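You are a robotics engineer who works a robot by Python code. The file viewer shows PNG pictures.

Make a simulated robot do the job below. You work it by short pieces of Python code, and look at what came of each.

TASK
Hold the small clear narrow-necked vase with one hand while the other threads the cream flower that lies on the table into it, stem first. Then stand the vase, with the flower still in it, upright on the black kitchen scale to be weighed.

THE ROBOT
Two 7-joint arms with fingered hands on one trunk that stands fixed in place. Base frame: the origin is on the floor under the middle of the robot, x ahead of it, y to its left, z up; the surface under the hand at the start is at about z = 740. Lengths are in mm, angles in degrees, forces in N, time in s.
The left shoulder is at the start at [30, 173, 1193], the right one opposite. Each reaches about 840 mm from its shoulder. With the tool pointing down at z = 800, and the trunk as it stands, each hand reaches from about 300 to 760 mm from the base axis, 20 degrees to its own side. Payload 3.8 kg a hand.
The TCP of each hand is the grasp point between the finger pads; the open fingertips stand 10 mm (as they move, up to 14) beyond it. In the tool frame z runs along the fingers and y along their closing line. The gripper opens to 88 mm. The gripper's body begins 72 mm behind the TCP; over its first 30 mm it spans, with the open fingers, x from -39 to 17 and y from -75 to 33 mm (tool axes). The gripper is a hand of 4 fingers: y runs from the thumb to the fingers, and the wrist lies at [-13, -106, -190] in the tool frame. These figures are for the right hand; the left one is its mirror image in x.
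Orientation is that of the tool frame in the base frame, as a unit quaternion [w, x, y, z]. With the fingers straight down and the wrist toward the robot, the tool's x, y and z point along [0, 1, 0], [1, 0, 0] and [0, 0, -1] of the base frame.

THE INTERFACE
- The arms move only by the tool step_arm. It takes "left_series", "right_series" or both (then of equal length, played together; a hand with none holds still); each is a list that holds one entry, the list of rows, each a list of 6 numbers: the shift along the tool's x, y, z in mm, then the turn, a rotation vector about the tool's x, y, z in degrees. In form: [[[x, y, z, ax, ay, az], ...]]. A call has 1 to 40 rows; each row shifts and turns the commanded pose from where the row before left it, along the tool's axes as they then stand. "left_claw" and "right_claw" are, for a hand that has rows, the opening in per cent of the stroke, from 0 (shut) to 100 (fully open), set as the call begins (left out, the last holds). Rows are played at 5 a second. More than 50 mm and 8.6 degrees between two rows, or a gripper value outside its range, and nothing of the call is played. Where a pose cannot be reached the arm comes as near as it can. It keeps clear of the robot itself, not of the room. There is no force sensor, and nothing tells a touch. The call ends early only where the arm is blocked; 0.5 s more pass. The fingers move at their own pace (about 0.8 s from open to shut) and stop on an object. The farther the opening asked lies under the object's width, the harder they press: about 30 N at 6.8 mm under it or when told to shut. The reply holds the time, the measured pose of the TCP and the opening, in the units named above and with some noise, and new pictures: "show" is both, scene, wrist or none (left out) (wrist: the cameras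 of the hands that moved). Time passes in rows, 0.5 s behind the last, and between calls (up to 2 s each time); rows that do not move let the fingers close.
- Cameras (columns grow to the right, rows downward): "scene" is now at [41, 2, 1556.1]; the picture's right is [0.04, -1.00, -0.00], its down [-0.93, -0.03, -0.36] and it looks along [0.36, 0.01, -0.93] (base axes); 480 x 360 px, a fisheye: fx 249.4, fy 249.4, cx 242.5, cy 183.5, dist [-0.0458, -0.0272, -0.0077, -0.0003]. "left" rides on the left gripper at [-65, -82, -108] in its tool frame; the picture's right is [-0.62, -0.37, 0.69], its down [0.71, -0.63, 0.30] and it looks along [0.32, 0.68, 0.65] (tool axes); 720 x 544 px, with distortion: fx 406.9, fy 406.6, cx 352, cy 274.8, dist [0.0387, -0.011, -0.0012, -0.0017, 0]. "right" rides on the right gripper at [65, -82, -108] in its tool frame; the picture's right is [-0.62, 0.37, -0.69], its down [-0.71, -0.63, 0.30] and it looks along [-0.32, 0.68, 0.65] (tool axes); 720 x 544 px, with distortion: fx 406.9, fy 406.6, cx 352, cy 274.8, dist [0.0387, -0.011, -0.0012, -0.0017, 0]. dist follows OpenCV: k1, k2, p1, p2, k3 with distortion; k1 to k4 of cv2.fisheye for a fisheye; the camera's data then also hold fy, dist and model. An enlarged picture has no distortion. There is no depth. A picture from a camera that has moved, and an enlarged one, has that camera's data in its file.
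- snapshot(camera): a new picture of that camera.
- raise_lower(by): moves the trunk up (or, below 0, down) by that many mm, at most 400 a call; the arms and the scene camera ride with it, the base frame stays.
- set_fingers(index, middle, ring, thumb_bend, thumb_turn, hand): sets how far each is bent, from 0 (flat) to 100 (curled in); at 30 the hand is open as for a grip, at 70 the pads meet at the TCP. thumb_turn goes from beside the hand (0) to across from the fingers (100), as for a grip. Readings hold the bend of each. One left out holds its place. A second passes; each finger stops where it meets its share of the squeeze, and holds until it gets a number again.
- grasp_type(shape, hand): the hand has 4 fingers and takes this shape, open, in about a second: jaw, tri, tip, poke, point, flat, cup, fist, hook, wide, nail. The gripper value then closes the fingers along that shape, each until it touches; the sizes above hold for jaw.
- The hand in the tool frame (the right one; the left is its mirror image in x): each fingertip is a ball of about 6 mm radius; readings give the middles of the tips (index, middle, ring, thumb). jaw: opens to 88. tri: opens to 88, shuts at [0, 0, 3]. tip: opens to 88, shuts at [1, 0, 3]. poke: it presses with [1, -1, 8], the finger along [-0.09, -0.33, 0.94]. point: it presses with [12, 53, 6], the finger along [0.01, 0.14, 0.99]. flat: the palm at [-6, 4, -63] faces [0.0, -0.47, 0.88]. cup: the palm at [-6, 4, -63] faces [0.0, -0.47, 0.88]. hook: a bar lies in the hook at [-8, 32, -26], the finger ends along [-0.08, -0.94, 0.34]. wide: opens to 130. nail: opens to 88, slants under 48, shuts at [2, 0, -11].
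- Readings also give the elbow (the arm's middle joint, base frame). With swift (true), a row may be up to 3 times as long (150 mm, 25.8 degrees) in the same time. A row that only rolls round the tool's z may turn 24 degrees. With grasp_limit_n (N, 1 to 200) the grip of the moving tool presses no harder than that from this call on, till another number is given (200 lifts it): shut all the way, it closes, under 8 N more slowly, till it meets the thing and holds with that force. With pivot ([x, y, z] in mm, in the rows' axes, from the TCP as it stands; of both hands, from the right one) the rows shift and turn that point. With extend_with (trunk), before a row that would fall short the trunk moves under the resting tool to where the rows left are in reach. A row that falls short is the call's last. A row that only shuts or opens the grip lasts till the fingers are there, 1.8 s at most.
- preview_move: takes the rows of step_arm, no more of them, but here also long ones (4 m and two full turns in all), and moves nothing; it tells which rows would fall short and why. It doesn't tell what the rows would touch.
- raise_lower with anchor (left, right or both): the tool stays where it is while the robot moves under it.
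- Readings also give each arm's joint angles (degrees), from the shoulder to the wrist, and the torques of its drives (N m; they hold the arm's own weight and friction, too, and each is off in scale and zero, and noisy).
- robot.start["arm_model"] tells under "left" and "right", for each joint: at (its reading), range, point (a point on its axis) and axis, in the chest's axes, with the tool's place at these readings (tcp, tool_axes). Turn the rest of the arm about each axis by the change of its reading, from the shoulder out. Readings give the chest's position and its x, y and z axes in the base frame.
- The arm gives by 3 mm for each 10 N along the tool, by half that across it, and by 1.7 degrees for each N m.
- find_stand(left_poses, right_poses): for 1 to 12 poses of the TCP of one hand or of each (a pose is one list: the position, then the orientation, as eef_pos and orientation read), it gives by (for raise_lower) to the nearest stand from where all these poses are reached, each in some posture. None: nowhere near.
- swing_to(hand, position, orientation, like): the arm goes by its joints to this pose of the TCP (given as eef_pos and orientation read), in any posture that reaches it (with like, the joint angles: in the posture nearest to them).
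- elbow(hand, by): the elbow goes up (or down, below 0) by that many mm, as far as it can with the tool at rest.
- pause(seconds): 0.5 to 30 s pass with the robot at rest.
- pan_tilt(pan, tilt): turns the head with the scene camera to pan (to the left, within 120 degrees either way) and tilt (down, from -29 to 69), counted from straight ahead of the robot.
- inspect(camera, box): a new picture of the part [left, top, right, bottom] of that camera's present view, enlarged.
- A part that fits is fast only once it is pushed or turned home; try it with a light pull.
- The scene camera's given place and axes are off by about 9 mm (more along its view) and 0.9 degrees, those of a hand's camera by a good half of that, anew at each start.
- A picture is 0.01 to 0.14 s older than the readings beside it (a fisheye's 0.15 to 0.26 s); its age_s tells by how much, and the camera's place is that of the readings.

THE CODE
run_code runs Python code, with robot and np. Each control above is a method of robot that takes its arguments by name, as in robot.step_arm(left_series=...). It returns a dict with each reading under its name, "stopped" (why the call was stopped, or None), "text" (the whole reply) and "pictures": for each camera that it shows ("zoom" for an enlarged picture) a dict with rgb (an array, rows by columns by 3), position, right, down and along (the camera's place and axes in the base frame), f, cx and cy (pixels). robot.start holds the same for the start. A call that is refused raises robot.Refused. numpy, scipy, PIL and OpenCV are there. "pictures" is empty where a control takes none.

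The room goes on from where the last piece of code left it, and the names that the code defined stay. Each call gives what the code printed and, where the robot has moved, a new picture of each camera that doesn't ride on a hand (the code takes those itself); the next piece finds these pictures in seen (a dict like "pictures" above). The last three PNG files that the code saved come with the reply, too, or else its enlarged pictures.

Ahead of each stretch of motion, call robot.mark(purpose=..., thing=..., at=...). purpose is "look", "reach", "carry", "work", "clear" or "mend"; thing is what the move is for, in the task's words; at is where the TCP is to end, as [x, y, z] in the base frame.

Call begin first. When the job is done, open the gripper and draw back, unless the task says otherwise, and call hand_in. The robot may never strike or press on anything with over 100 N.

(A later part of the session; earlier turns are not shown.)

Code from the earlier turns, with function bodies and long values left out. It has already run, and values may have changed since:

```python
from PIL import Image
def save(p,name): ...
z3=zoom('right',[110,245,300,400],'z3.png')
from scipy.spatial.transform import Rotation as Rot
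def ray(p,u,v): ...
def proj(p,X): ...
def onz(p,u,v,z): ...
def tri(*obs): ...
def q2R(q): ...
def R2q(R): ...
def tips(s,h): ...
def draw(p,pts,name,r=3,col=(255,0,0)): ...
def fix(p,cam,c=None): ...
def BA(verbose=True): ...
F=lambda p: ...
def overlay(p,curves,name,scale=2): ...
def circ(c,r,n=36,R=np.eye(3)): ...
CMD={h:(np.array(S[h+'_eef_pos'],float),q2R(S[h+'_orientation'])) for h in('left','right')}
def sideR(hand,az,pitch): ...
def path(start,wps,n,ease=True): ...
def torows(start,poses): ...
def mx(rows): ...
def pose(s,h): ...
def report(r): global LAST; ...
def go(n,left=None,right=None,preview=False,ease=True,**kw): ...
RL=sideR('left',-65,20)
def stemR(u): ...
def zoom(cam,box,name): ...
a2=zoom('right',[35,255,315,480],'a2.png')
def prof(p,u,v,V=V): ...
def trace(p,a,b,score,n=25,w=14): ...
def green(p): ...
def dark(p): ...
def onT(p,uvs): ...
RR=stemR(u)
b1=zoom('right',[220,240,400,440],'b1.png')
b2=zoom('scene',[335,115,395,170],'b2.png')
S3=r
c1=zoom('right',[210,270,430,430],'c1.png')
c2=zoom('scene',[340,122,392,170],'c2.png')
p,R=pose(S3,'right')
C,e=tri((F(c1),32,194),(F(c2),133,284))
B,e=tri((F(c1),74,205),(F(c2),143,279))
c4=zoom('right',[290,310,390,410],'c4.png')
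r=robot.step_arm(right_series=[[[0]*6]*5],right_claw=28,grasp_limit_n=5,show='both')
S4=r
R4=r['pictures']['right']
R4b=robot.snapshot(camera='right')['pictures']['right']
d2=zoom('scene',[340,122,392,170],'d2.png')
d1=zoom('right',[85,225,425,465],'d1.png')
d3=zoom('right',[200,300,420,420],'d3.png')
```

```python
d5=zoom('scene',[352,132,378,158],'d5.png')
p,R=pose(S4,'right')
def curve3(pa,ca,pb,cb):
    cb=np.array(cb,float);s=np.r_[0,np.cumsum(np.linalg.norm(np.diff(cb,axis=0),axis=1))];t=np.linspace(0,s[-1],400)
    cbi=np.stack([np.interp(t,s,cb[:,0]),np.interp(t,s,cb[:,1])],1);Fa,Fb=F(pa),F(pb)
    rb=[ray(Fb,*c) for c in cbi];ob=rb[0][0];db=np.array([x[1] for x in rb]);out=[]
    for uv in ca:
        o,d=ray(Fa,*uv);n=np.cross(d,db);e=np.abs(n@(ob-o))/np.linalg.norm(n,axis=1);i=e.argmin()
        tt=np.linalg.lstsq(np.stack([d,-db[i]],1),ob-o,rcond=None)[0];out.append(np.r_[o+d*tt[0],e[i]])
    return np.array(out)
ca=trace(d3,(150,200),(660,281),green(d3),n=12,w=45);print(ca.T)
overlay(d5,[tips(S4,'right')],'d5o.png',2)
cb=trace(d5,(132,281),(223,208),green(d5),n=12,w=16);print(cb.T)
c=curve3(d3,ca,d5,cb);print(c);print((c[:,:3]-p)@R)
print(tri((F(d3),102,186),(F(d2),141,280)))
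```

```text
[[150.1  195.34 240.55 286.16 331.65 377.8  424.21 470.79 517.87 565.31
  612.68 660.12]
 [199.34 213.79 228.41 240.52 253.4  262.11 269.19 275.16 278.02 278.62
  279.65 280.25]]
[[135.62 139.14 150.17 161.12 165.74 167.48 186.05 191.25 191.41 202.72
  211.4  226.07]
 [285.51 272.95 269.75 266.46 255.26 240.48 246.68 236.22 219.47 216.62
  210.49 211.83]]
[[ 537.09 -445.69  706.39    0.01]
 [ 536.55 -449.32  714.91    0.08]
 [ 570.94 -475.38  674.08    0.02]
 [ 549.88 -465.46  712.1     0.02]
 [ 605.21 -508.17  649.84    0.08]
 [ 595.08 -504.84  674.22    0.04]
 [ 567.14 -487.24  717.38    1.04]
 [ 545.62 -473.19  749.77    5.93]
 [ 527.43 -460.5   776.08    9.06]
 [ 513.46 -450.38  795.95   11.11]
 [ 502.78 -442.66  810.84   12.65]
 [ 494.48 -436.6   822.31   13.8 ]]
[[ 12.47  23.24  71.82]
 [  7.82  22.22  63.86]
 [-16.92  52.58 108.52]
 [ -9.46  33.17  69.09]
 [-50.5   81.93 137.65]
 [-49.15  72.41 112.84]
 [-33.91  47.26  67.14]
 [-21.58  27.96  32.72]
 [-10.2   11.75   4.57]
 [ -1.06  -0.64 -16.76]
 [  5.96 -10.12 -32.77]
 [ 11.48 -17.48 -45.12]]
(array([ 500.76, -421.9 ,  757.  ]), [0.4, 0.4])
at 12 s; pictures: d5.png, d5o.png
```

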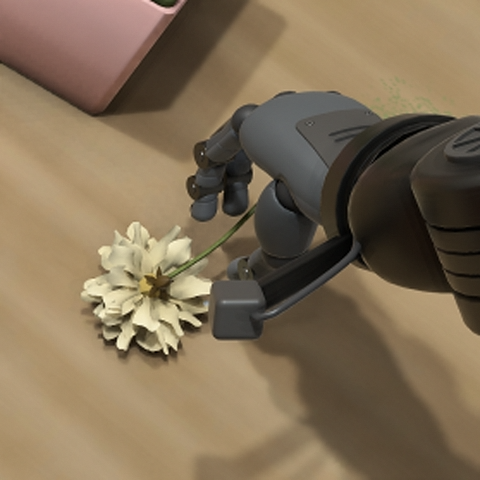

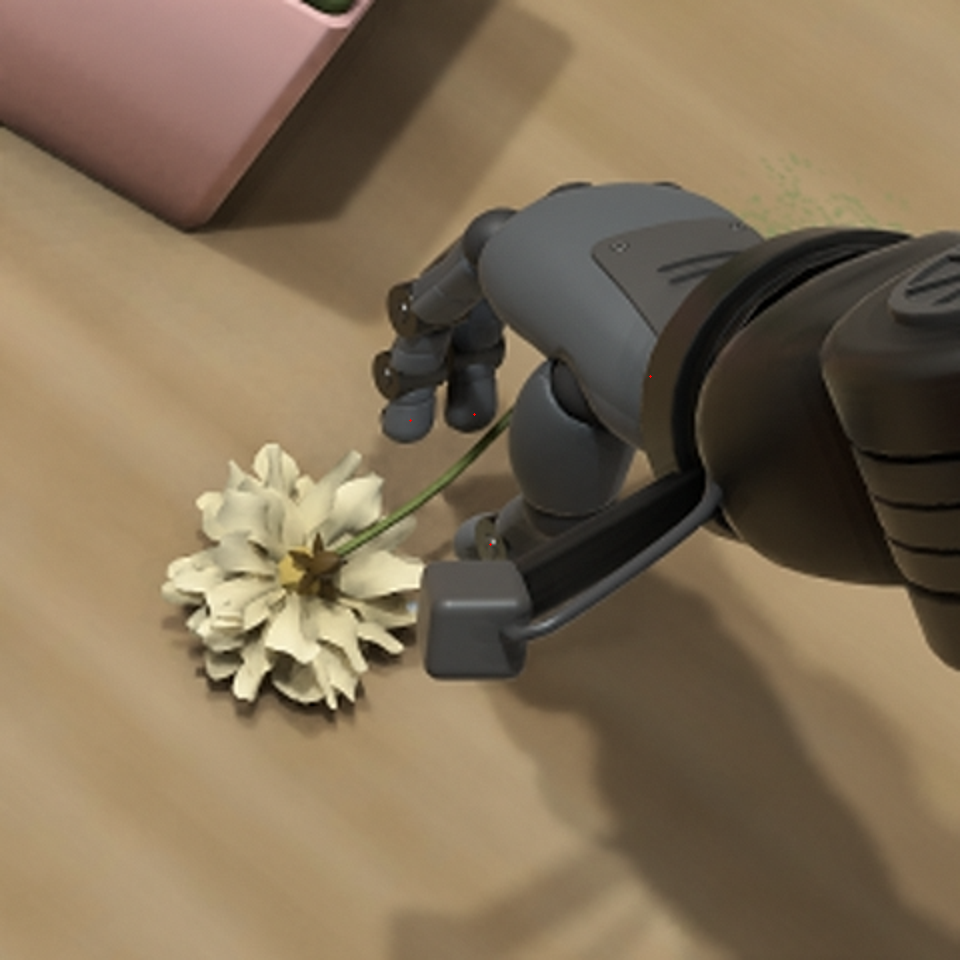

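```python
cb=np.array([(338,554),(380,527),(420,501),(460,468),(490,437),(513,411),(540,380)])/2-0.25
c=curve3(d3,ca,d5,cb);print(c);print((c[:,:3]-p)@R)
print('calyx now',tri((F(d3),102,186),(F(d5),160,280.5)),'before',tri((F(b1),220,83),(F(b2),136,274)))
print('tips',tri((F(d3),443,138),(F(d5),203.5,209)),tri((F(d3),521,216),(F(d5),235,204)),tips(S4,'right'))
for z in (z3,a2,b1,d1,d3): print(z['position'])
Image.fromarray(b2['rgb'][220:340,60:240]).resize((1080,720),Image.BICUBIC).save('b2c.png')
Image.fromarray(d5['rgb'][195:365,70:280]).resize((1050,850),Image.BICUBIC).save('d5c.png')
```

```text
[[ 498.75 -423.58  765.33    0.21]
 [ 502.04 -428.21  765.58    0.04]
 [ 504.82 -432.66  766.81    0.07]
 [ 506.92 -436.44  769.45    0.03]
 [ 509.35 -440.59  771.65    0.  ]
 [ 512.21 -444.57  773.93    0.03]
 [ 515.49 -448.69  776.08    0.04]
 [ 520.36 -453.92  776.83    0.03]
 [ 526.33 -459.65  777.18    0.01]
 [ 532.86 -465.55  777.73    0.  ]
 [ 541.29 -473.09  777.07    0.02]
 [ 532.67 -467.05  791.1     1.69]]
[[ 31.41 -11.56   9.67]
 [ 26.38  -8.93  10.11]
 [ 21.47  -6.8    9.55]
 [ 17.11  -5.24   7.48]
 [ 12.41  -3.4    5.92]
 [  7.8   -1.12   4.24]
 [  3.02   1.57   2.74]
 [ -2.88   5.66   2.8 ]
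 [ -9.37  10.78   3.35]
 [-16.13  16.43   3.73]
 [-24.6   23.73   5.57]
 [-19.4   16.06  -9.32]]
calyx now (array([ 497.08, -419.83,  763.46]), [0.7, 0.7]) before (array([ 514.9 , -408.1 ,  769.41]), [0.9, 0.9])
tips (array([ 535.24, -443.98,  769.77]), [0.2, 0.2]) (array([ 536.14, -457.77,  773.55]), [0.1, 0.1]) [[ 531.25 -441.27  775.64]
 [ 532.71 -456.72  776.66]
 [ 510.21 -466.95  829.25]
 [ 495.91 -454.28  776.97]]
[ 348.8 -373.6 1101.2]
[ 425.  -366.6  967.4]
[ 422.8 -385.2  876.5]
[ 421.5 -384.   877.4]
[ 421.5 -384.   877.4]
at 12 s; pictures: b2c.png, d5c.png
```

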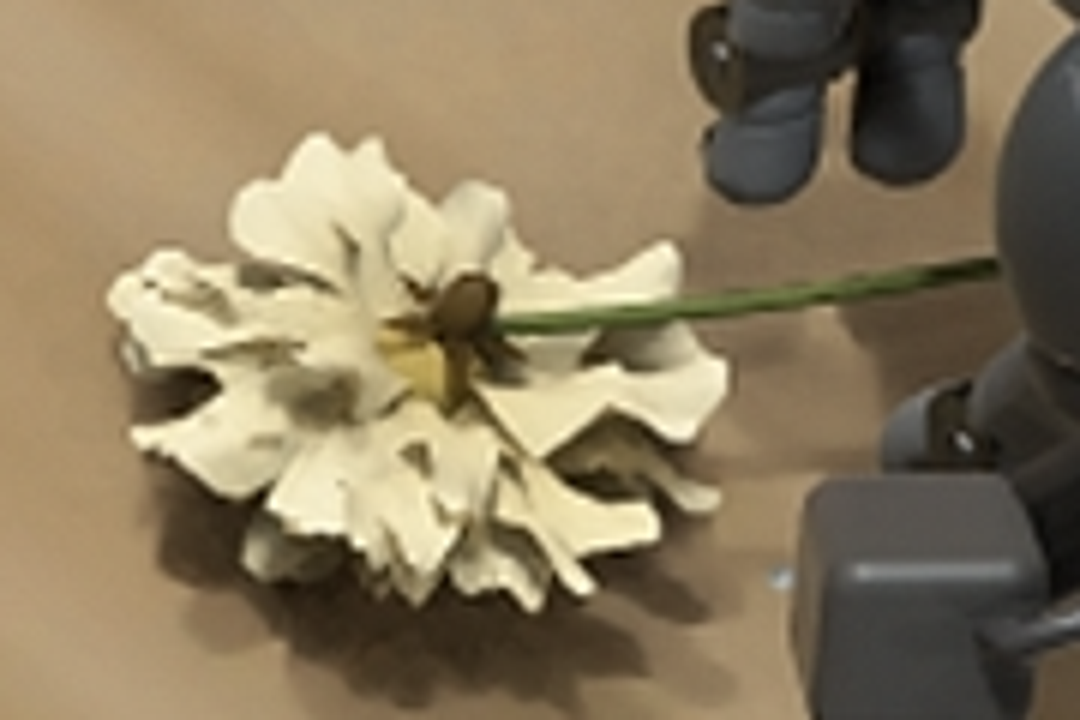

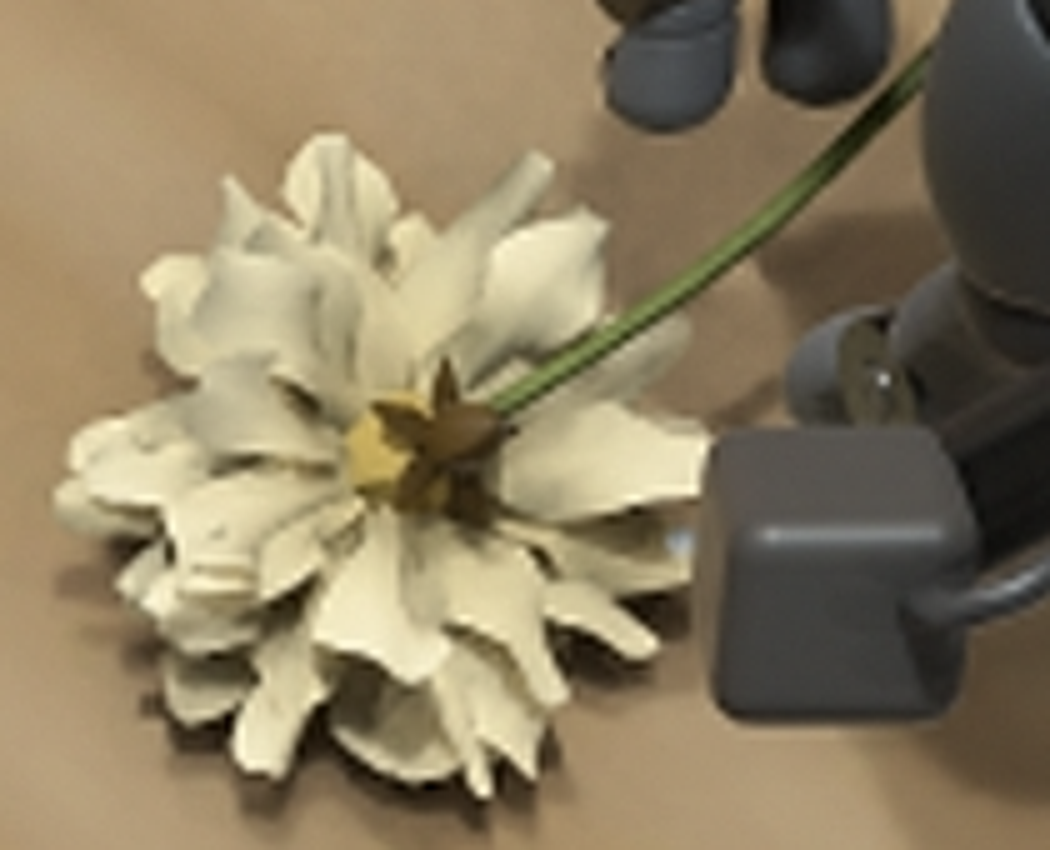

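```python
def Rz(a): return Rot.from_euler('z',a,degrees=True).as_matrix()
RL2=Rz(-19)@RL
RR2=Rz(32)@RR
pl=CMD['left'][0].copy()
wl=[(pl+[0,0,12],RL),(pl+[0,0,32],RL2)]
wr=[(CMD['right'][0]+[4,0,0.5],RR2)]
go(8,left=wl,right=wr,preview=True)
robot.mark(purpose='mend',thing='cream flower: square the pinch to the stem; the left hand lifts the vase',at=[float(x) for x in wr[0][0]])
r=go(9,left=wl,right=wr,show='both');S5=r
L5=robot.snapshot(camera='left')['pictures']['left'];R5=robot.snapshot(camera='right')['pictures']['right'];L5['cam']='left';R5['cam']='right'
save(L5,'l5.png');save(R5,'r5.png')
```

```text
left max row (np.float64(10.8), np.float64(3.3))
right max row (np.float64(0.6), np.float64(5.1))
every row is in reach
left fingertips at the last pose, as now bent (base frame): [[507.0, -217.0, 813.0], [509.0, -211.0, 800.0], [509.0, -204.0, 788.0], [437.0, -222.0, 808.0]]
right fingertips at the last pose, as now bent (base frame): [[527.0, -433.0, 776.0], [537.0, -445.0, 778.0], [523.0, -466.0, 830.0], [505.0, -463.0, 778.0]]
left max row (np.float64(9.7), np.float64(3.0))
right max row (np.float64(0.6), np.float64(4.6))
t 13.8 stopped None
left [ 471.4 -215.4  809.3] err [-2.82 -0.03  0.59] [-0.03 -0.13  0.03] open 56.6 bend [44.0, 43.0, 41.0, 46.0, 100.0] 
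   tips [[-4.6, 33.5, 4.2], [9.1, 36.1, 3.2], [22.7, 37.7, -0.1], [0.6, -35.1, 2.2]] 
   q [-39.1, 104.1, -23.3, 83.9, -6.1, -70.0, 86.2] elbow [276.7, -36.5, 1154.7]
right [ 519.6 -450.3  779.4] err [0.57 0.81 0.23] [-0.21 -0.11 -0.29] open 25.0 bend [59.0, 59.0, 95.0, 58.0, 100.0] 
   tips [[8.2, 18.2, 2.5], [-7.3, 17.5, 3.6], [-21.4, -6.1, -47.6], [0.1, -18.6, 2.2]] 
   q [61.3, 74.9, 34.9, 62.6, -15.0, 27.2, -92.8] elbow [197.7, -450.2, 1154.4]
at 14 s; pictures: scene, l5.png, r5.png
```

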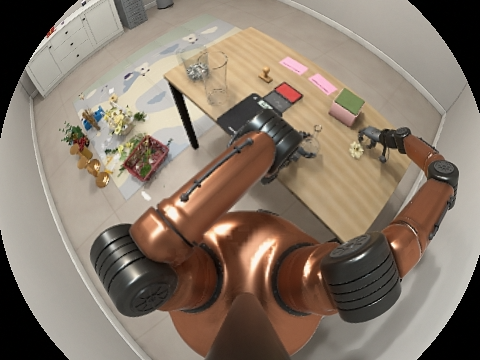

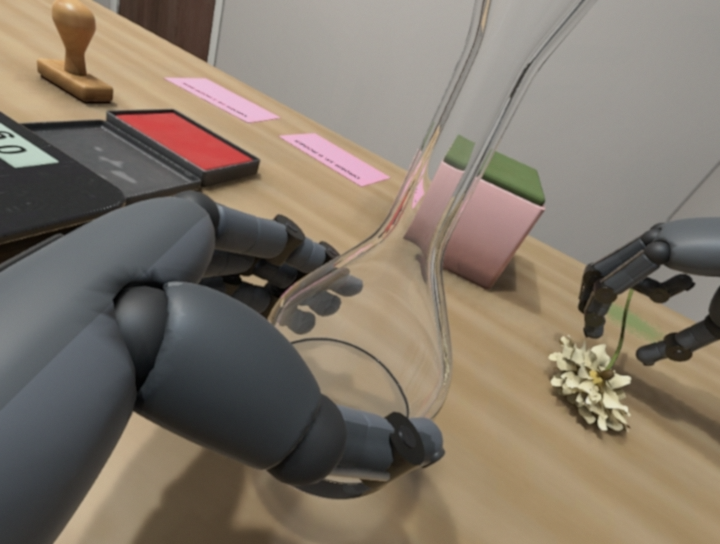

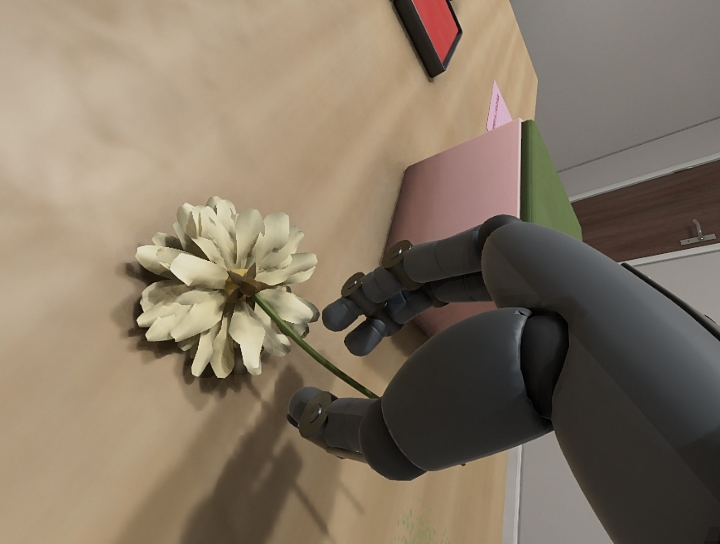

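```python
e1=zoom('left',[545,275,705,440],'e1.png')
e2=zoom('right',[210,255,410,425],'e2.png')
e3=zoom('scene',[345,125,395,170],'e3.png')
print(proj(F(e1),tips(S5,'right')),proj(F(e2),tips(S5,'right')))
```

```text
[[305.02 182.79]
 [313.91 151.96]
 [594.48  20.57]
 [475.45 262.08]] [[446.25 187.56]
 [516.4  277.45]
 [910.06 457.47]
 [358.74 483.26]]
at 14 s; pictures: e1.png, e2.png, e3.png
```

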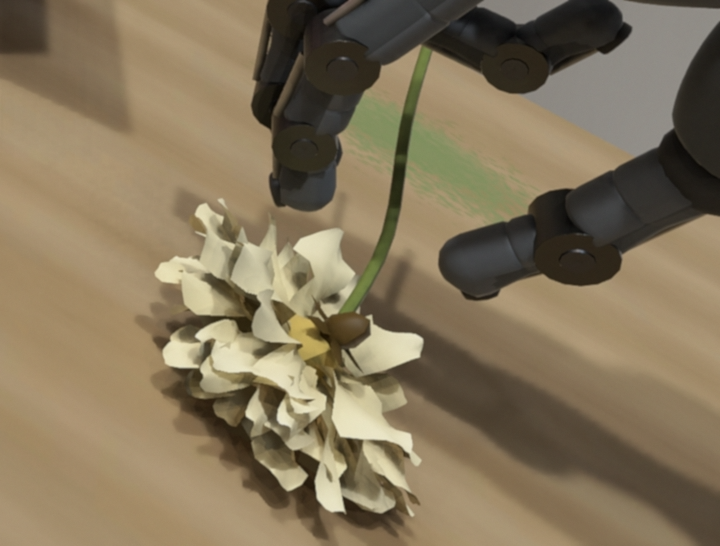

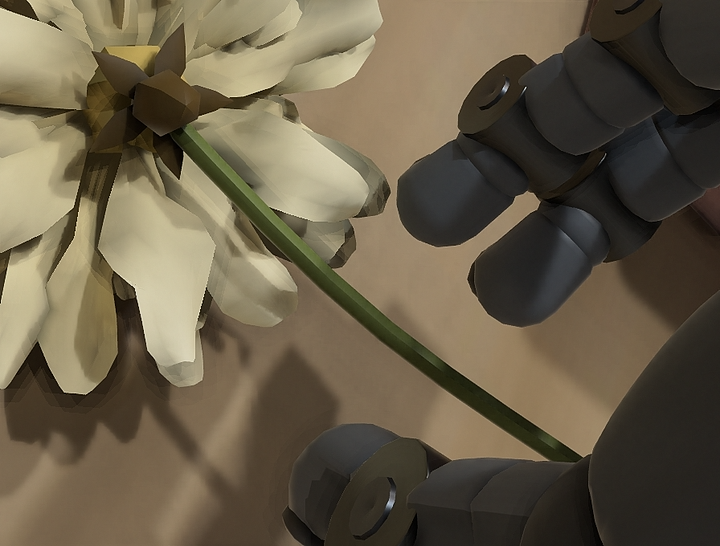

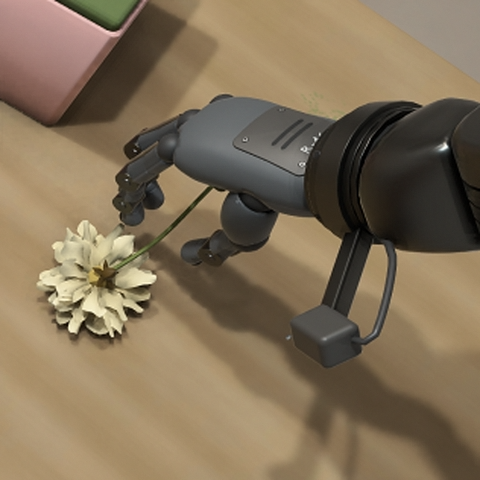

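```python
p,R=pose(S5,'right')
ca=trace(e2,(192,142),(565,452),green(e2),n=14,w=45)
cb=np.array([(343,316),(358,293),(371,272),(383,248),(392,221),(397,195),(400,170),(403,145),(408,117),(415,85),(426,48)])
c=curve3(e2,ca,e1,cb);ct=(c[:,:3]-p)@R
print(np.c_[c,ct])
print('calyx',tri((F(e2),166,102),(F(e1),349,329)))
print('tips',(tri((F(e2),447,196),(F(e1),305,179))[0]-p)@R,(tri((F(e2),350,485),(F(e1),473,263))[0]-p)@R,S5['right_fingertips'])
overlay(e3,[c[:,:3],tips(S5,'right')],'e3o.png',2)
```

```text
[[ 499.69 -423.49  765.47    0.56   34.96    1.9     9.15]
 [ 501.96 -426.84  766.43    0.01   30.83    1.49    8.76]
 [ 503.94 -430.24  767.81    0.02   26.8     0.84    7.94]
 [ 505.98 -433.71  769.02    0.05   22.7     0.19    7.29]
 [ 508.07 -436.97  770.59    0.02   18.68   -0.3     6.27]
 [ 510.32 -440.47  771.63    0.04   14.44   -0.82    5.82]
 [ 512.63 -443.74  773.06    0.03   10.29   -1.14    4.96]
 [ 515.23 -447.04  774.28    0.03    5.97   -1.26    4.34]
 [ 517.88 -450.19  775.75    0.07    1.68   -1.25    3.45]
 [ 520.86 -453.42  776.97    0.03   -2.83   -1.03    2.85]
 [ 523.93 -456.62  778.29    0.07   -7.4    -0.73    2.16]
 [ 527.21 -459.86  779.56    0.05  -12.12   -0.28    1.54]
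 [ 530.59 -462.94  781.13    0.07  -16.82    0.34    0.62]
 [ 534.02 -466.16  782.61    0.03  -21.66    0.91   -0.2 ]]
calyx (array([ 495.78, -419.4 ,  766.8 ]), [0.2, 0.2])
tips [ 6.96 18.15  2.86] [  0.15 -18.68   3.  ] [[8.2, 18.2, 2.5], [-7.3, 17.5, 3.6], [-21.4, -6.1, -47.6], [0.1, -18.6, 2.2]]
at 14 s; pictures: e3o.png
```

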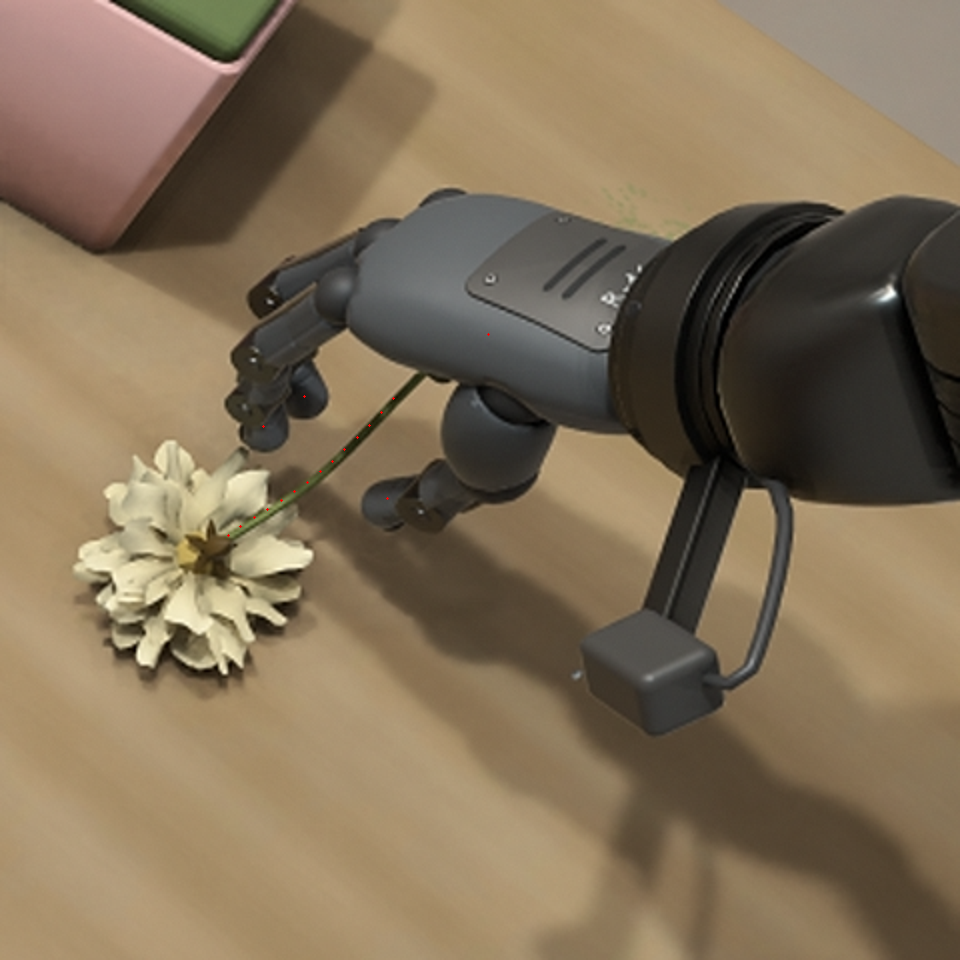

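```python
pc,Rc=CMD['right']
RR3=Rc@Rot.from_euler('y',-9,degrees=True).as_matrix()
tgt=pc+Rc@np.array([-1.0,-0.8,0.0])
r=go(3,right=[(tgt,RR3)],right_claw=11,grasp_limit_n=4,show='none');S6=r
f1=zoom('left',[545,275,705,440],'f1.png')
f2=zoom('right',[210,255,410,425],'f2.png')
p,R=pose(S6,'right');print((c[:,:3]-p)@R)
```

```text
right max row (np.float64(0.5), np.float64(3.7))
t 14.9 stopped None
left [ 471.2 -215.3  809.1] err [-3.02  0.07  0.39] [-0.03 -0.13  0.03] open 56.7 bend [44.0, 43.0, 42.0, 46.0, 99.0] 
   tips [[-4.6, 33.5, 4.2], [9.1, 36.1, 3.2], [22.7, 37.7, -0.1], [0.6, -35.1, 2.2]] 
   q [-39.1, 104.1, -23.3, 84.0, -6.1, -70.0, 86.2] elbow [276.7, -36.5, 1154.7]
right [ 518.5 -452.5  781.1] err [-0.56 -0.12  1.8 ] [ 0.07  0.22 -0.27] open 11.5 bend [67.0, 68.0, 96.0, 64.0, 100.0] 
   tips [[7.1, 9.8, 3.4], [-7.3, 8.9, 1.4], [-21.5, -6.1, -48.0], [1.6, -10.3, 2.1]] 
   q [64.1, 72.8, 35.5, 72.2, -17.5, 14.1, -96.0] elbow [187.0, -455.5, 1166.0]
[[ 37.36   4.18   5.18]
 [ 33.22   3.78   5.41]
 [ 29.11   3.12   5.2 ]
 [ 24.96   2.46   5.17]
 [ 20.83   1.97   4.76]
 [ 16.58   1.45   4.94]
 [ 12.34   1.12   4.71]
 [  7.97   1.01   4.75]
 [  3.6    1.01   4.5 ]
 [ -0.95   1.23   4.59]
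 [ -5.57   1.53   4.58]
 [-10.33   1.97   4.68]
 [-15.12   2.59   4.46]
 [-20.02   3.16   4.38]]
at 15 s; pictures: scene, f1.png, f2.png
```

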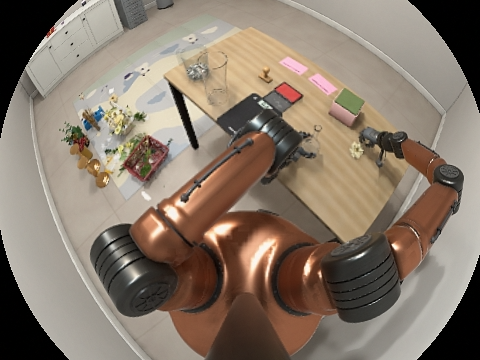

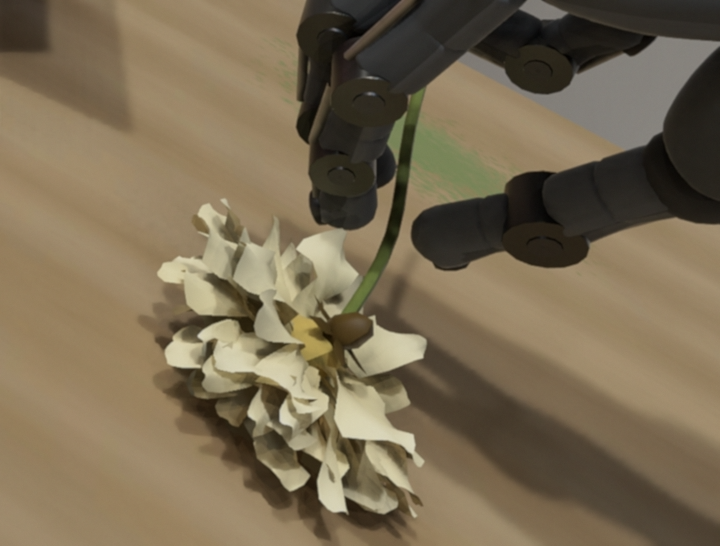

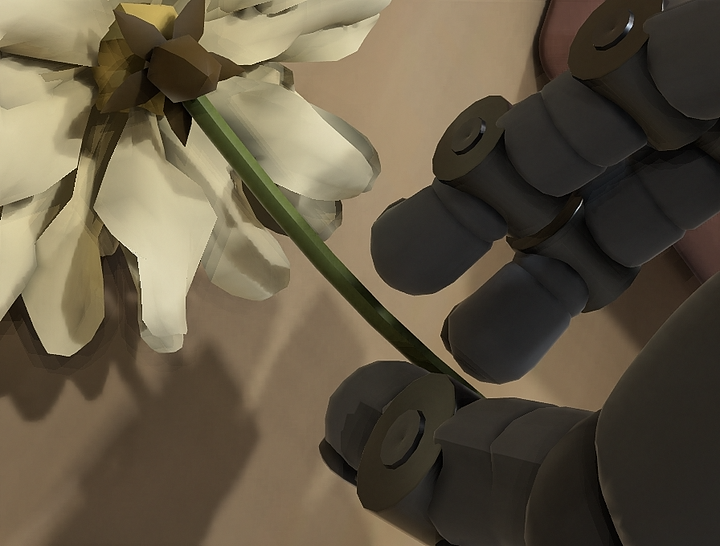

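```python
ca=trace(f2,(203,113),(435,368),green(f2),n=10,w=35)
cb=np.array([(343,316),(359,293),(372,272),(384,248),(392,221),(398,195),(401,170),(405,145),(410,117),(416,92)])
c2_=curve3(f2,ca,f1,cb);print((c2_[:,:3]-p)@R)
for a,b in [((420,247),(348,201)),((497,335),(368,166)),((385,421),(444,235))]:
    X,e=tri((F(f2),*a),(F(f1),*b));print((X-p)@R,e)
rr=robot.snapshot(camera='right');print([k for k in rr if k!='pictures'], rr['pictures']['right']['position'],f2['position'])
```

```text
[[37.69  3.37  6.65]
 [33.26  3.31  7.44]
 [29.06  2.55  7.17]
 [24.77  1.88  7.06]
 [20.43  1.27  6.84]
 [15.98  0.71  6.79]
 [11.44  0.26  6.77]
 [ 6.75  0.22  6.57]
 [ 2.02  0.46  6.01]
 [-2.94  0.76  5.76]]
[ 6.79 10.51  4.45] [0.8, 0.8]
[-7.83  9.09  4.23] [0.3, 0.3]
[-0.23 -9.61  4.56] [0.9, 0.9]
['stopped', 'text', 'taken'] [ 394.8 -434.3  866.4] [ 394.8 -434.3  866.4]
at 15 s; pictures: none, as the robot has not moved
```

```python
pc,Rc=CMD['right']
r=go(2,right=[(pc+Rc@np.array([0,0.3,2.0]),Rc)],show='none')
p,R=pose(r,'right');st=(c[8:11,:3]-p)@R;print(st)
if abs(st[:,2].mean()-2.7)<1.0:
    r=robot.step_arm(right_series=[[[0]*6]],right_claw=0,grasp_limit_n=4);report(r)
S7=r
g1=zoom('left',[545,275,705,440],'g1.png')
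g2=zoom('right',[210,255,410,425],'g2.png')
```

```text
right max row (np.float64(1.0), np.float64(0.0))
t 15.8 stopped None
left [ 471.2 -215.3  809.1] err [-3.02  0.07  0.39] [-0.03 -0.13  0.03] open 56.7 bend [44.0, 43.0, 42.0, 46.0, 99.0] 
   tips [[-4.6, 33.5, 4.2], [9.1, 36.1, 3.2], [22.7, 37.7, -0.1], [0.6, -35.1, 2.2]] 
   q [-39.1, 104.1, -23.3, 84.0, -6.1, -70.0, 86.2] elbow [276.7, -36.5, 1154.7]
right [ 519.  -452.1  777. ] err [-0.66  0.53 -0.39] [ 0.29  0.12 -0.35] open 10.1 bend [66.0, 66.0, 95.0, 66.0, 100.0] 
   tips [[7.1, 9.8, 3.4], [-6.6, 9.8, 3.1], [-21.1, -5.1, -45.7], [0.6, -10.6, 1.7]] 
   q [64.1, 73.3, 35.6, 71.5, -17.6, 14.4, -96.2] elbow [185.9, -453.6, 1159.5]
[[ 2.45  0.35  0.58]
 [-2.11  0.58  0.65]
 [-6.72  0.89  0.64]]
at 16 s; pictures: scene, g1.png, g2.png
```

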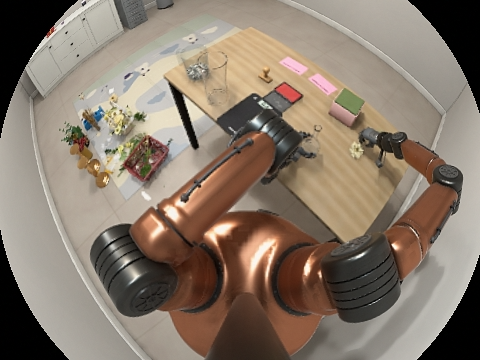

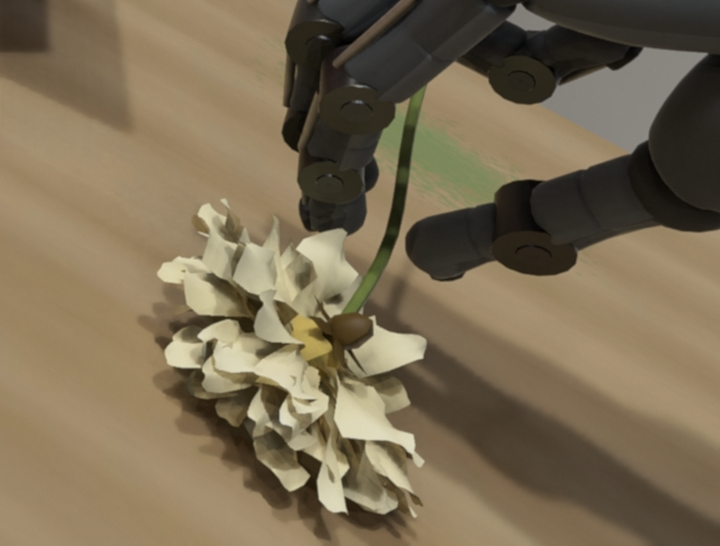

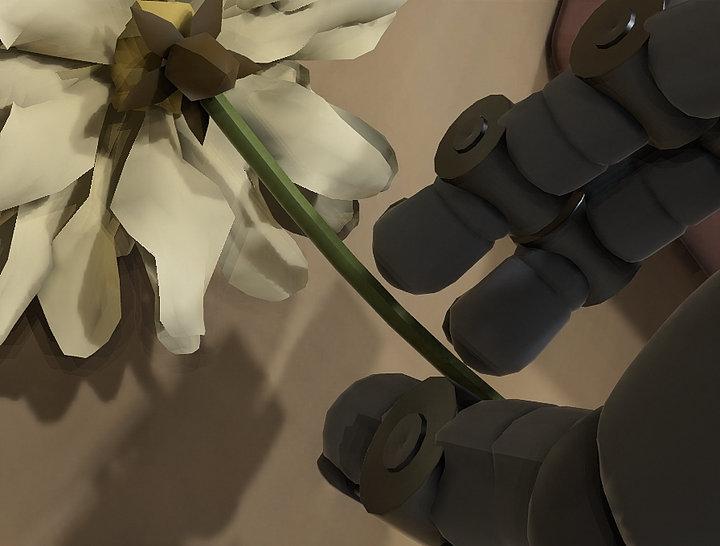

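```python
ca=trace(g2,(220,110),(465,378),green(g2),n=11,w=35)
c3_=curve3(g2,ca,g1,cb);print((c3_[:,:3]-p)@R)
for a,b in [((422,245),(337,206)),((498,325),(353,172)),((380,431),(438,247))]:
    X,e=tri((F(g2),*a),(F(g1),*b));print((X-p)@R,e)
save(g1,'g1.png')
im=np.concatenate([f1['rgb'][120:330,270:520],g1['rgb'][120:330,270:520]],1)
Image.fromarray(im).resize((1500,630),Image.BICUBIC).save('cmp.png')
```

```text
[[36.9   2.8   2.39]
 [32.81  2.76  3.  ]
 [28.89  2.1   2.84]
 [24.93  1.43  2.71]
 [20.91  0.86  2.56]
 [16.82  0.33  2.46]
 [12.6  -0.1   2.5 ]
 [ 8.34 -0.37  2.36]
 [ 3.92 -0.25  2.1 ]
 [-0.65 -0.19  2.1 ]
 [-5.24  0.26  1.55]]
[ 6.57 10.63  2.86] [1.0, 1.0]
[-7.27  9.96  2.74] [0.4, 0.4]
[ -0.22 -11.04   3.24] [0.9, 0.9]
at 16 s; pictures: g1.png, cmp.png
```

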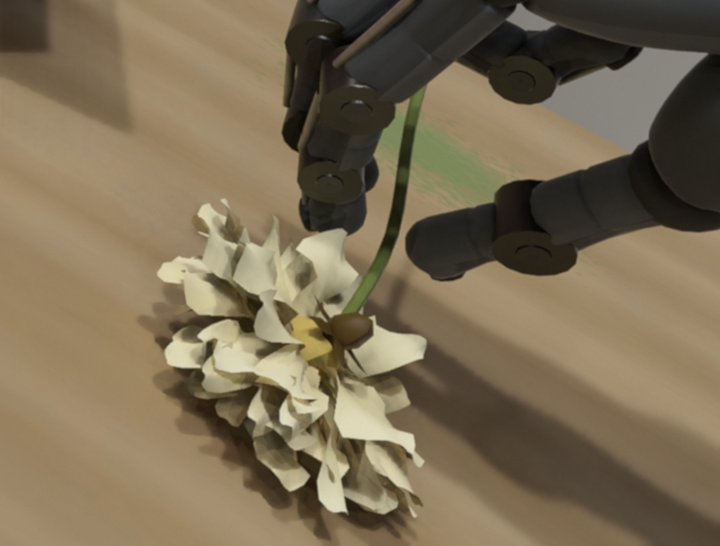

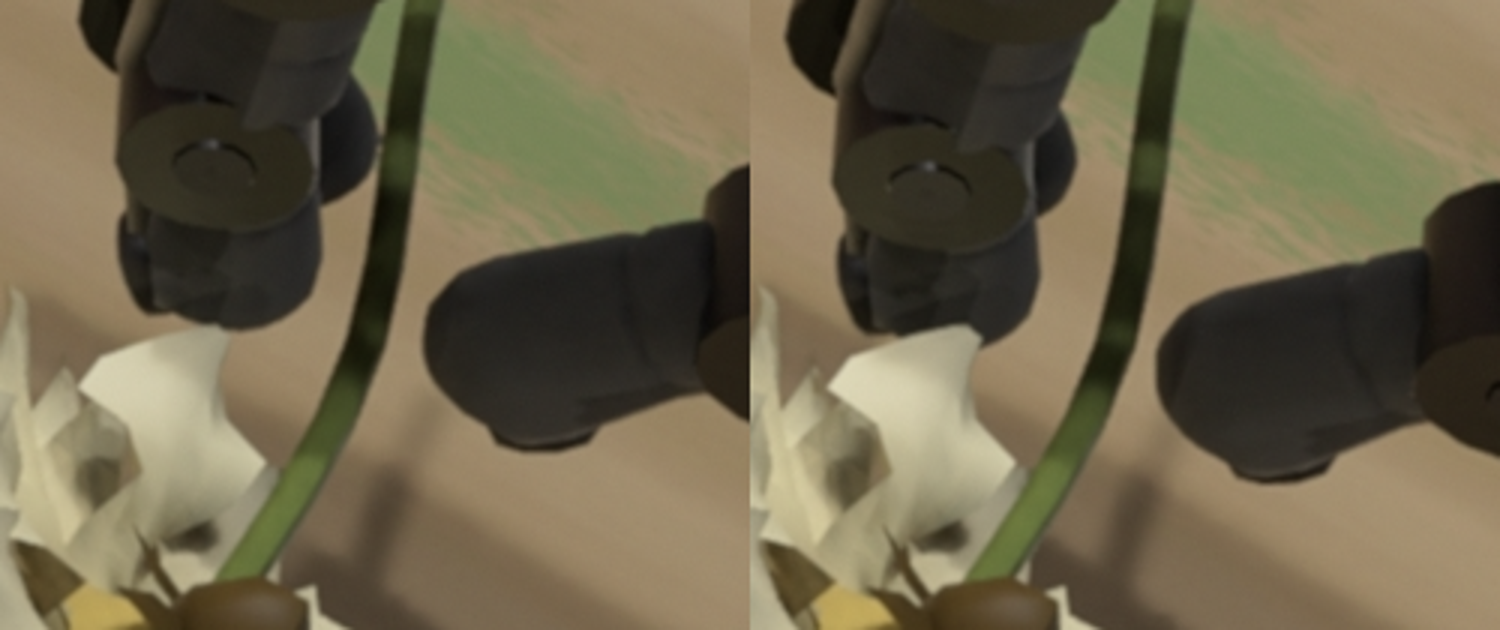

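```python
r=robot.step_arm(right_series=[[[0]*6]],right_claw=0,grasp_limit_n=4);report(r);S8=r
h1=zoom('left',[545,275,705,440],'h1.png')
h2=zoom('right',[210,255,410,425],'h2.png')
```

```text
t 16.7 stopped None
left [ 471.2 -215.3  809.1] err [-3.02  0.07  0.39] [-0.03 -0.13  0.03] open 56.7 bend [44.0, 43.0, 42.0, 46.0, 99.0] 
   tips [[-4.6, 33.5, 4.2], [9.1, 36.1, 3.2], [22.7, 37.7, -0.1], [0.6, -35.1, 2.2]] 
   q [-39.1, 104.1, -23.3, 84.0, -6.1, -70.0, 86.2] elbow [276.7, -36.5, 1154.7]
right [ 519.1 -452.4  777.1] err [-0.56  0.23 -0.29] [ 0.19  0.17 -0.36] open 0.0 bend [70.0, 71.0, 96.0, 71.0, 100.0] 
   tips [[6.7, 5.1, 2.8], [-7.0, 3.4, 2.7], [-21.9, -6.0, -48.1], [-0.3, -3.4, 2.5]] 
   q [64.1, 73.3, 35.6, 71.5, -17.6, 14.4, -96.2] elbow [185.9, -453.6, 1159.5]
at 17 s; pictures: scene, h1.png, h2.png
```

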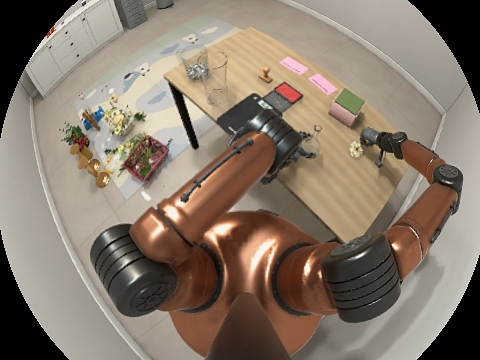

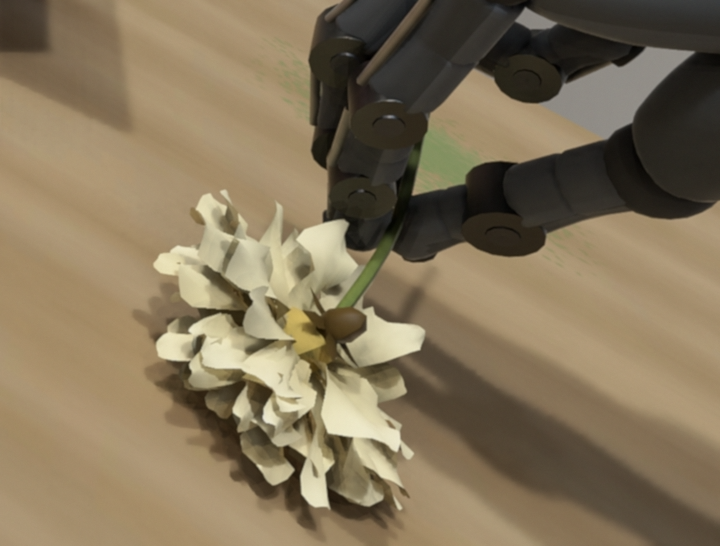

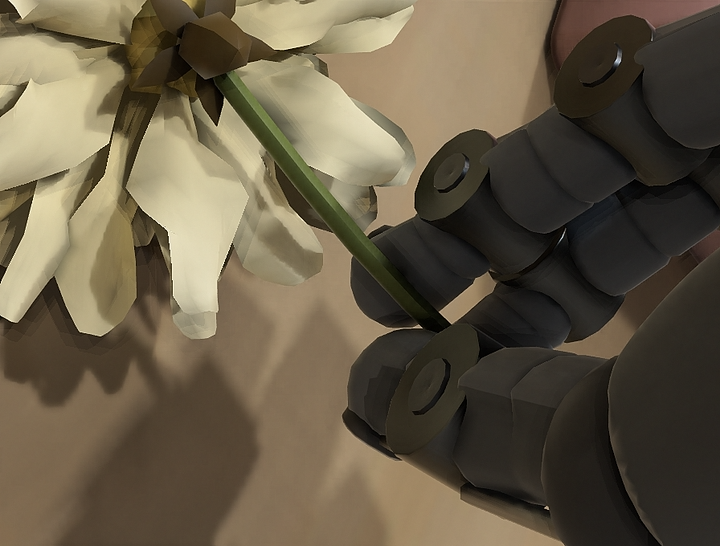

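```python
p,R=pose(S8,'right')
ca=trace(h2,(232,90),(432,318),green(h2),n=11,w=30)
cb=np.array([(340,310),(357,290),(372,268),(386,246),(396,222),(404,197),(410,172),(415,146),(420,120)])
c4_=curve3(h2,ca,h1,cb);print(np.c_[(c4_[:,:3]-p)@R,c4_[:,3]])
print('calyx',(tri((F(h2),214,44),(F(h1),345,324))[0]-p)@R,'before',(tri((F(g2),202,66),(F(g1),351,329))[0]-p)@R)
h3=zoom('left',[600,300,660,360],'h3.png');h4=zoom('right',[295,325,375,400],'h4.png')
rr=robot.step_arm.__doc__;print(rr)
```

```text
[[37.67  4.63  0.6   1.37]
 [34.31  4.55  0.93  0.02]
 [31.12  3.86  0.6   0.03]
 [27.91  3.12  0.39  0.03]
 [24.65  2.62  0.06  0.01]
 [21.34  2.1  -0.15  0.02]
 [17.96  1.54 -0.14  0.02]
 [14.58  1.03 -0.29  0.  ]
 [11.21  0.82 -0.94  0.01]
 [ 7.63  0.59 -0.93  0.05]
 [ 4.05  0.55 -1.28  0.05]]
calyx [42.7   4.52 -2.51] before [42.02  2.63 -1.32]
None
at 17 s; pictures: h3.png, h4.png
```

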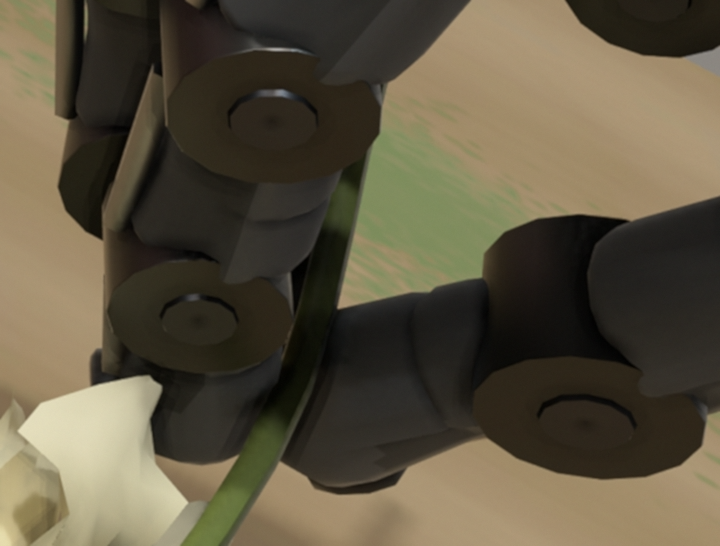

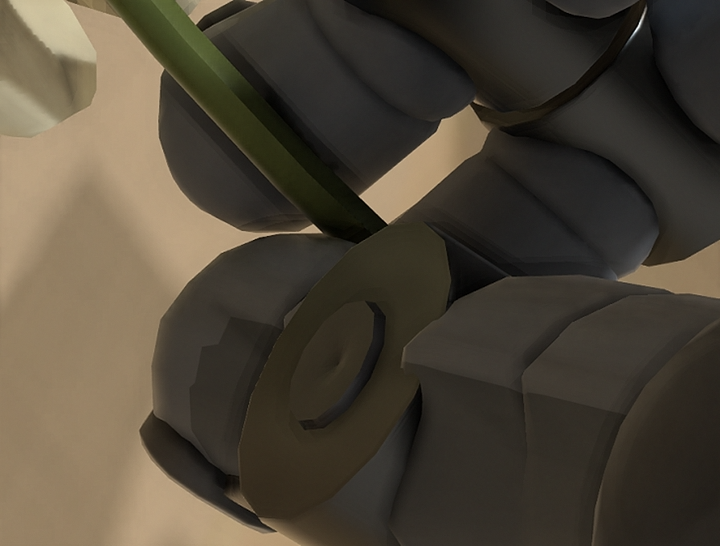

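```python
pc,Rc=CMD['right']
robot.mark(purpose='carry',thing='cream flower',at=[float(x) for x in pc+[0,0,25]])
r=go(5,right=[(pc+[0,0,25],Rc)],show='none');S9=r
i1=zoom('left',[545,235,715,430],'i1.png')
i2=zoom('right',[210,255,410,425],'i2.png')
```

```text
right max row (np.float64(6.4), np.float64(0.0))
t 18.3 stopped None
left [ 471.2 -215.3  809.1] err [-3.02  0.07  0.39] [-0.03 -0.13  0.03] open 56.7 bend [44.0, 43.0, 42.0, 46.0, 99.0] 
   tips [[-4.6, 33.5, 4.2], [9.1, 36.1, 3.2], [24.2, 38.2, 0.3], [0.6, -35.1, 2.2]] 
   q [-39.1, 104.1, -23.3, 84.0, -6.1, -70.0, 86.2] elbow [276.7, -36.5, 1154.7]
right [ 519.6 -451.9  802. ] err [-0.06  0.73 -0.39] [ 0.19  0.17 -0.36] open 0.0 bend [71.0, 71.0, 100.0, 70.0, 100.0] 
   tips [[6.8, 3.9, 3.1], [-7.2, 2.9, 4.0], [-20.9, -5.5, -53.2], [0.8, -3.1, 2.0]] 
   q [63.9, 69.2, 35.2, 75.1, -16.9, 14.1, -94.3] elbow [186.3, -455.7, 1183.7]
at 18 s; pictures: scene, i1.png, i2.png
```

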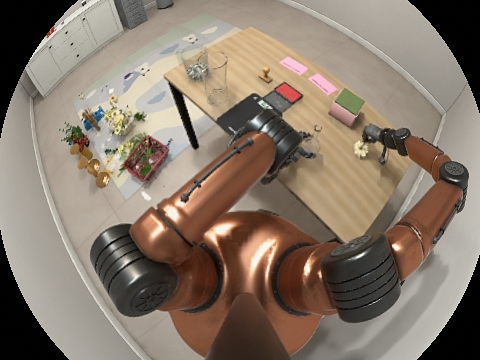

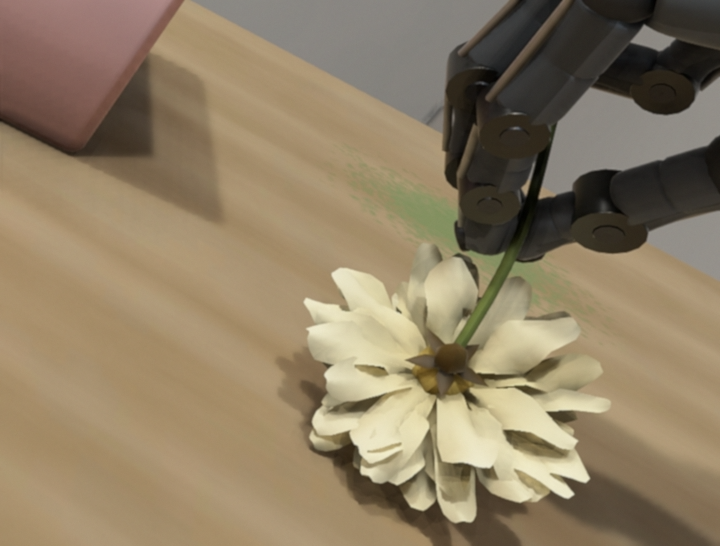

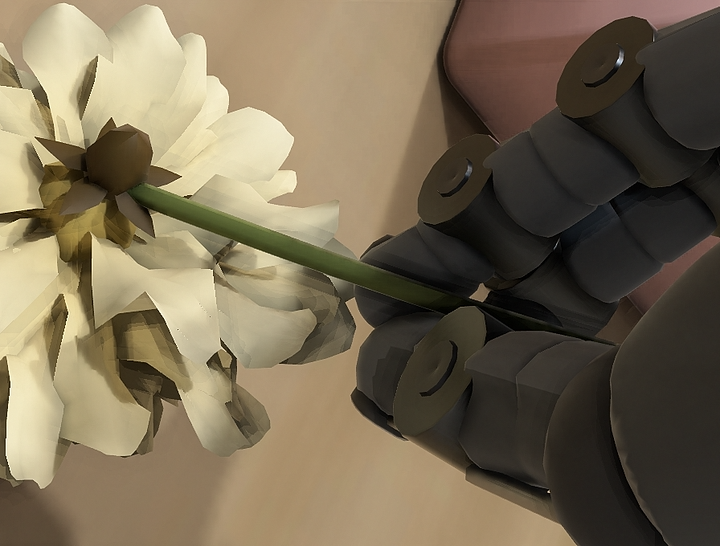

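```python
p,R=pose(S9,'right')
ca=trace(i2,(150,198),(450,302),green(i2),n=11,w=25)
cb=np.array([(459,347),(476,318),(493,288),(509,259),(523,228),(534,192),(543,160),(552,130)])
c5_=curve3(i2,ca,i1,cb);print(np.c_[c5_,(c5_[:,:3]-p)@R])
X,e=tri((F(i2),120,157),(F(i1),451,358));print('calyx',X,e,(X-p)@R)
i3=zoom('scene',[345,120,395,170],'i3.png');i4=zoom('right',[60,200,460,520],'i4.png');i5=zoom('left',[540,220,720,460],'i5.png')
```

```text
[[ 499.16 -431.7   777.44    0.73   34.4    -2.79   15.42]
 [ 500.96 -433.13  780.13    0.04   31.48   -2.32   13.48]
 [ 502.45 -434.52  783.12    0.03   28.69   -2.06   11.18]
 [ 503.97 -436.06  785.99    0.01   25.81   -1.88    9.05]
 [ 505.47 -437.45  788.93    0.01   23.03   -1.62    6.8 ]
 [ 507.02 -438.97  791.72    0.06   20.17   -1.4     4.74]
 [ 508.43 -440.13  794.8     0.05   17.57   -1.06    2.3 ]
 [ 509.95 -441.52  797.65    0.     14.81   -0.77    0.15]
 [ 511.73 -443.18  800.14    0.03   11.78   -0.47   -1.55]
 [ 513.39 -444.37  802.95    0.03    9.09    0.04   -3.69]
 [ 515.29 -445.82  805.47    0.05    6.13    0.58   -5.44]]
calyx [ 496.94 -427.27  776.2 ] [0.6, 0.6] [39.38 -1.65 15.23]
at 18 s; pictures: i3.png, i4.png, i5.png
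```

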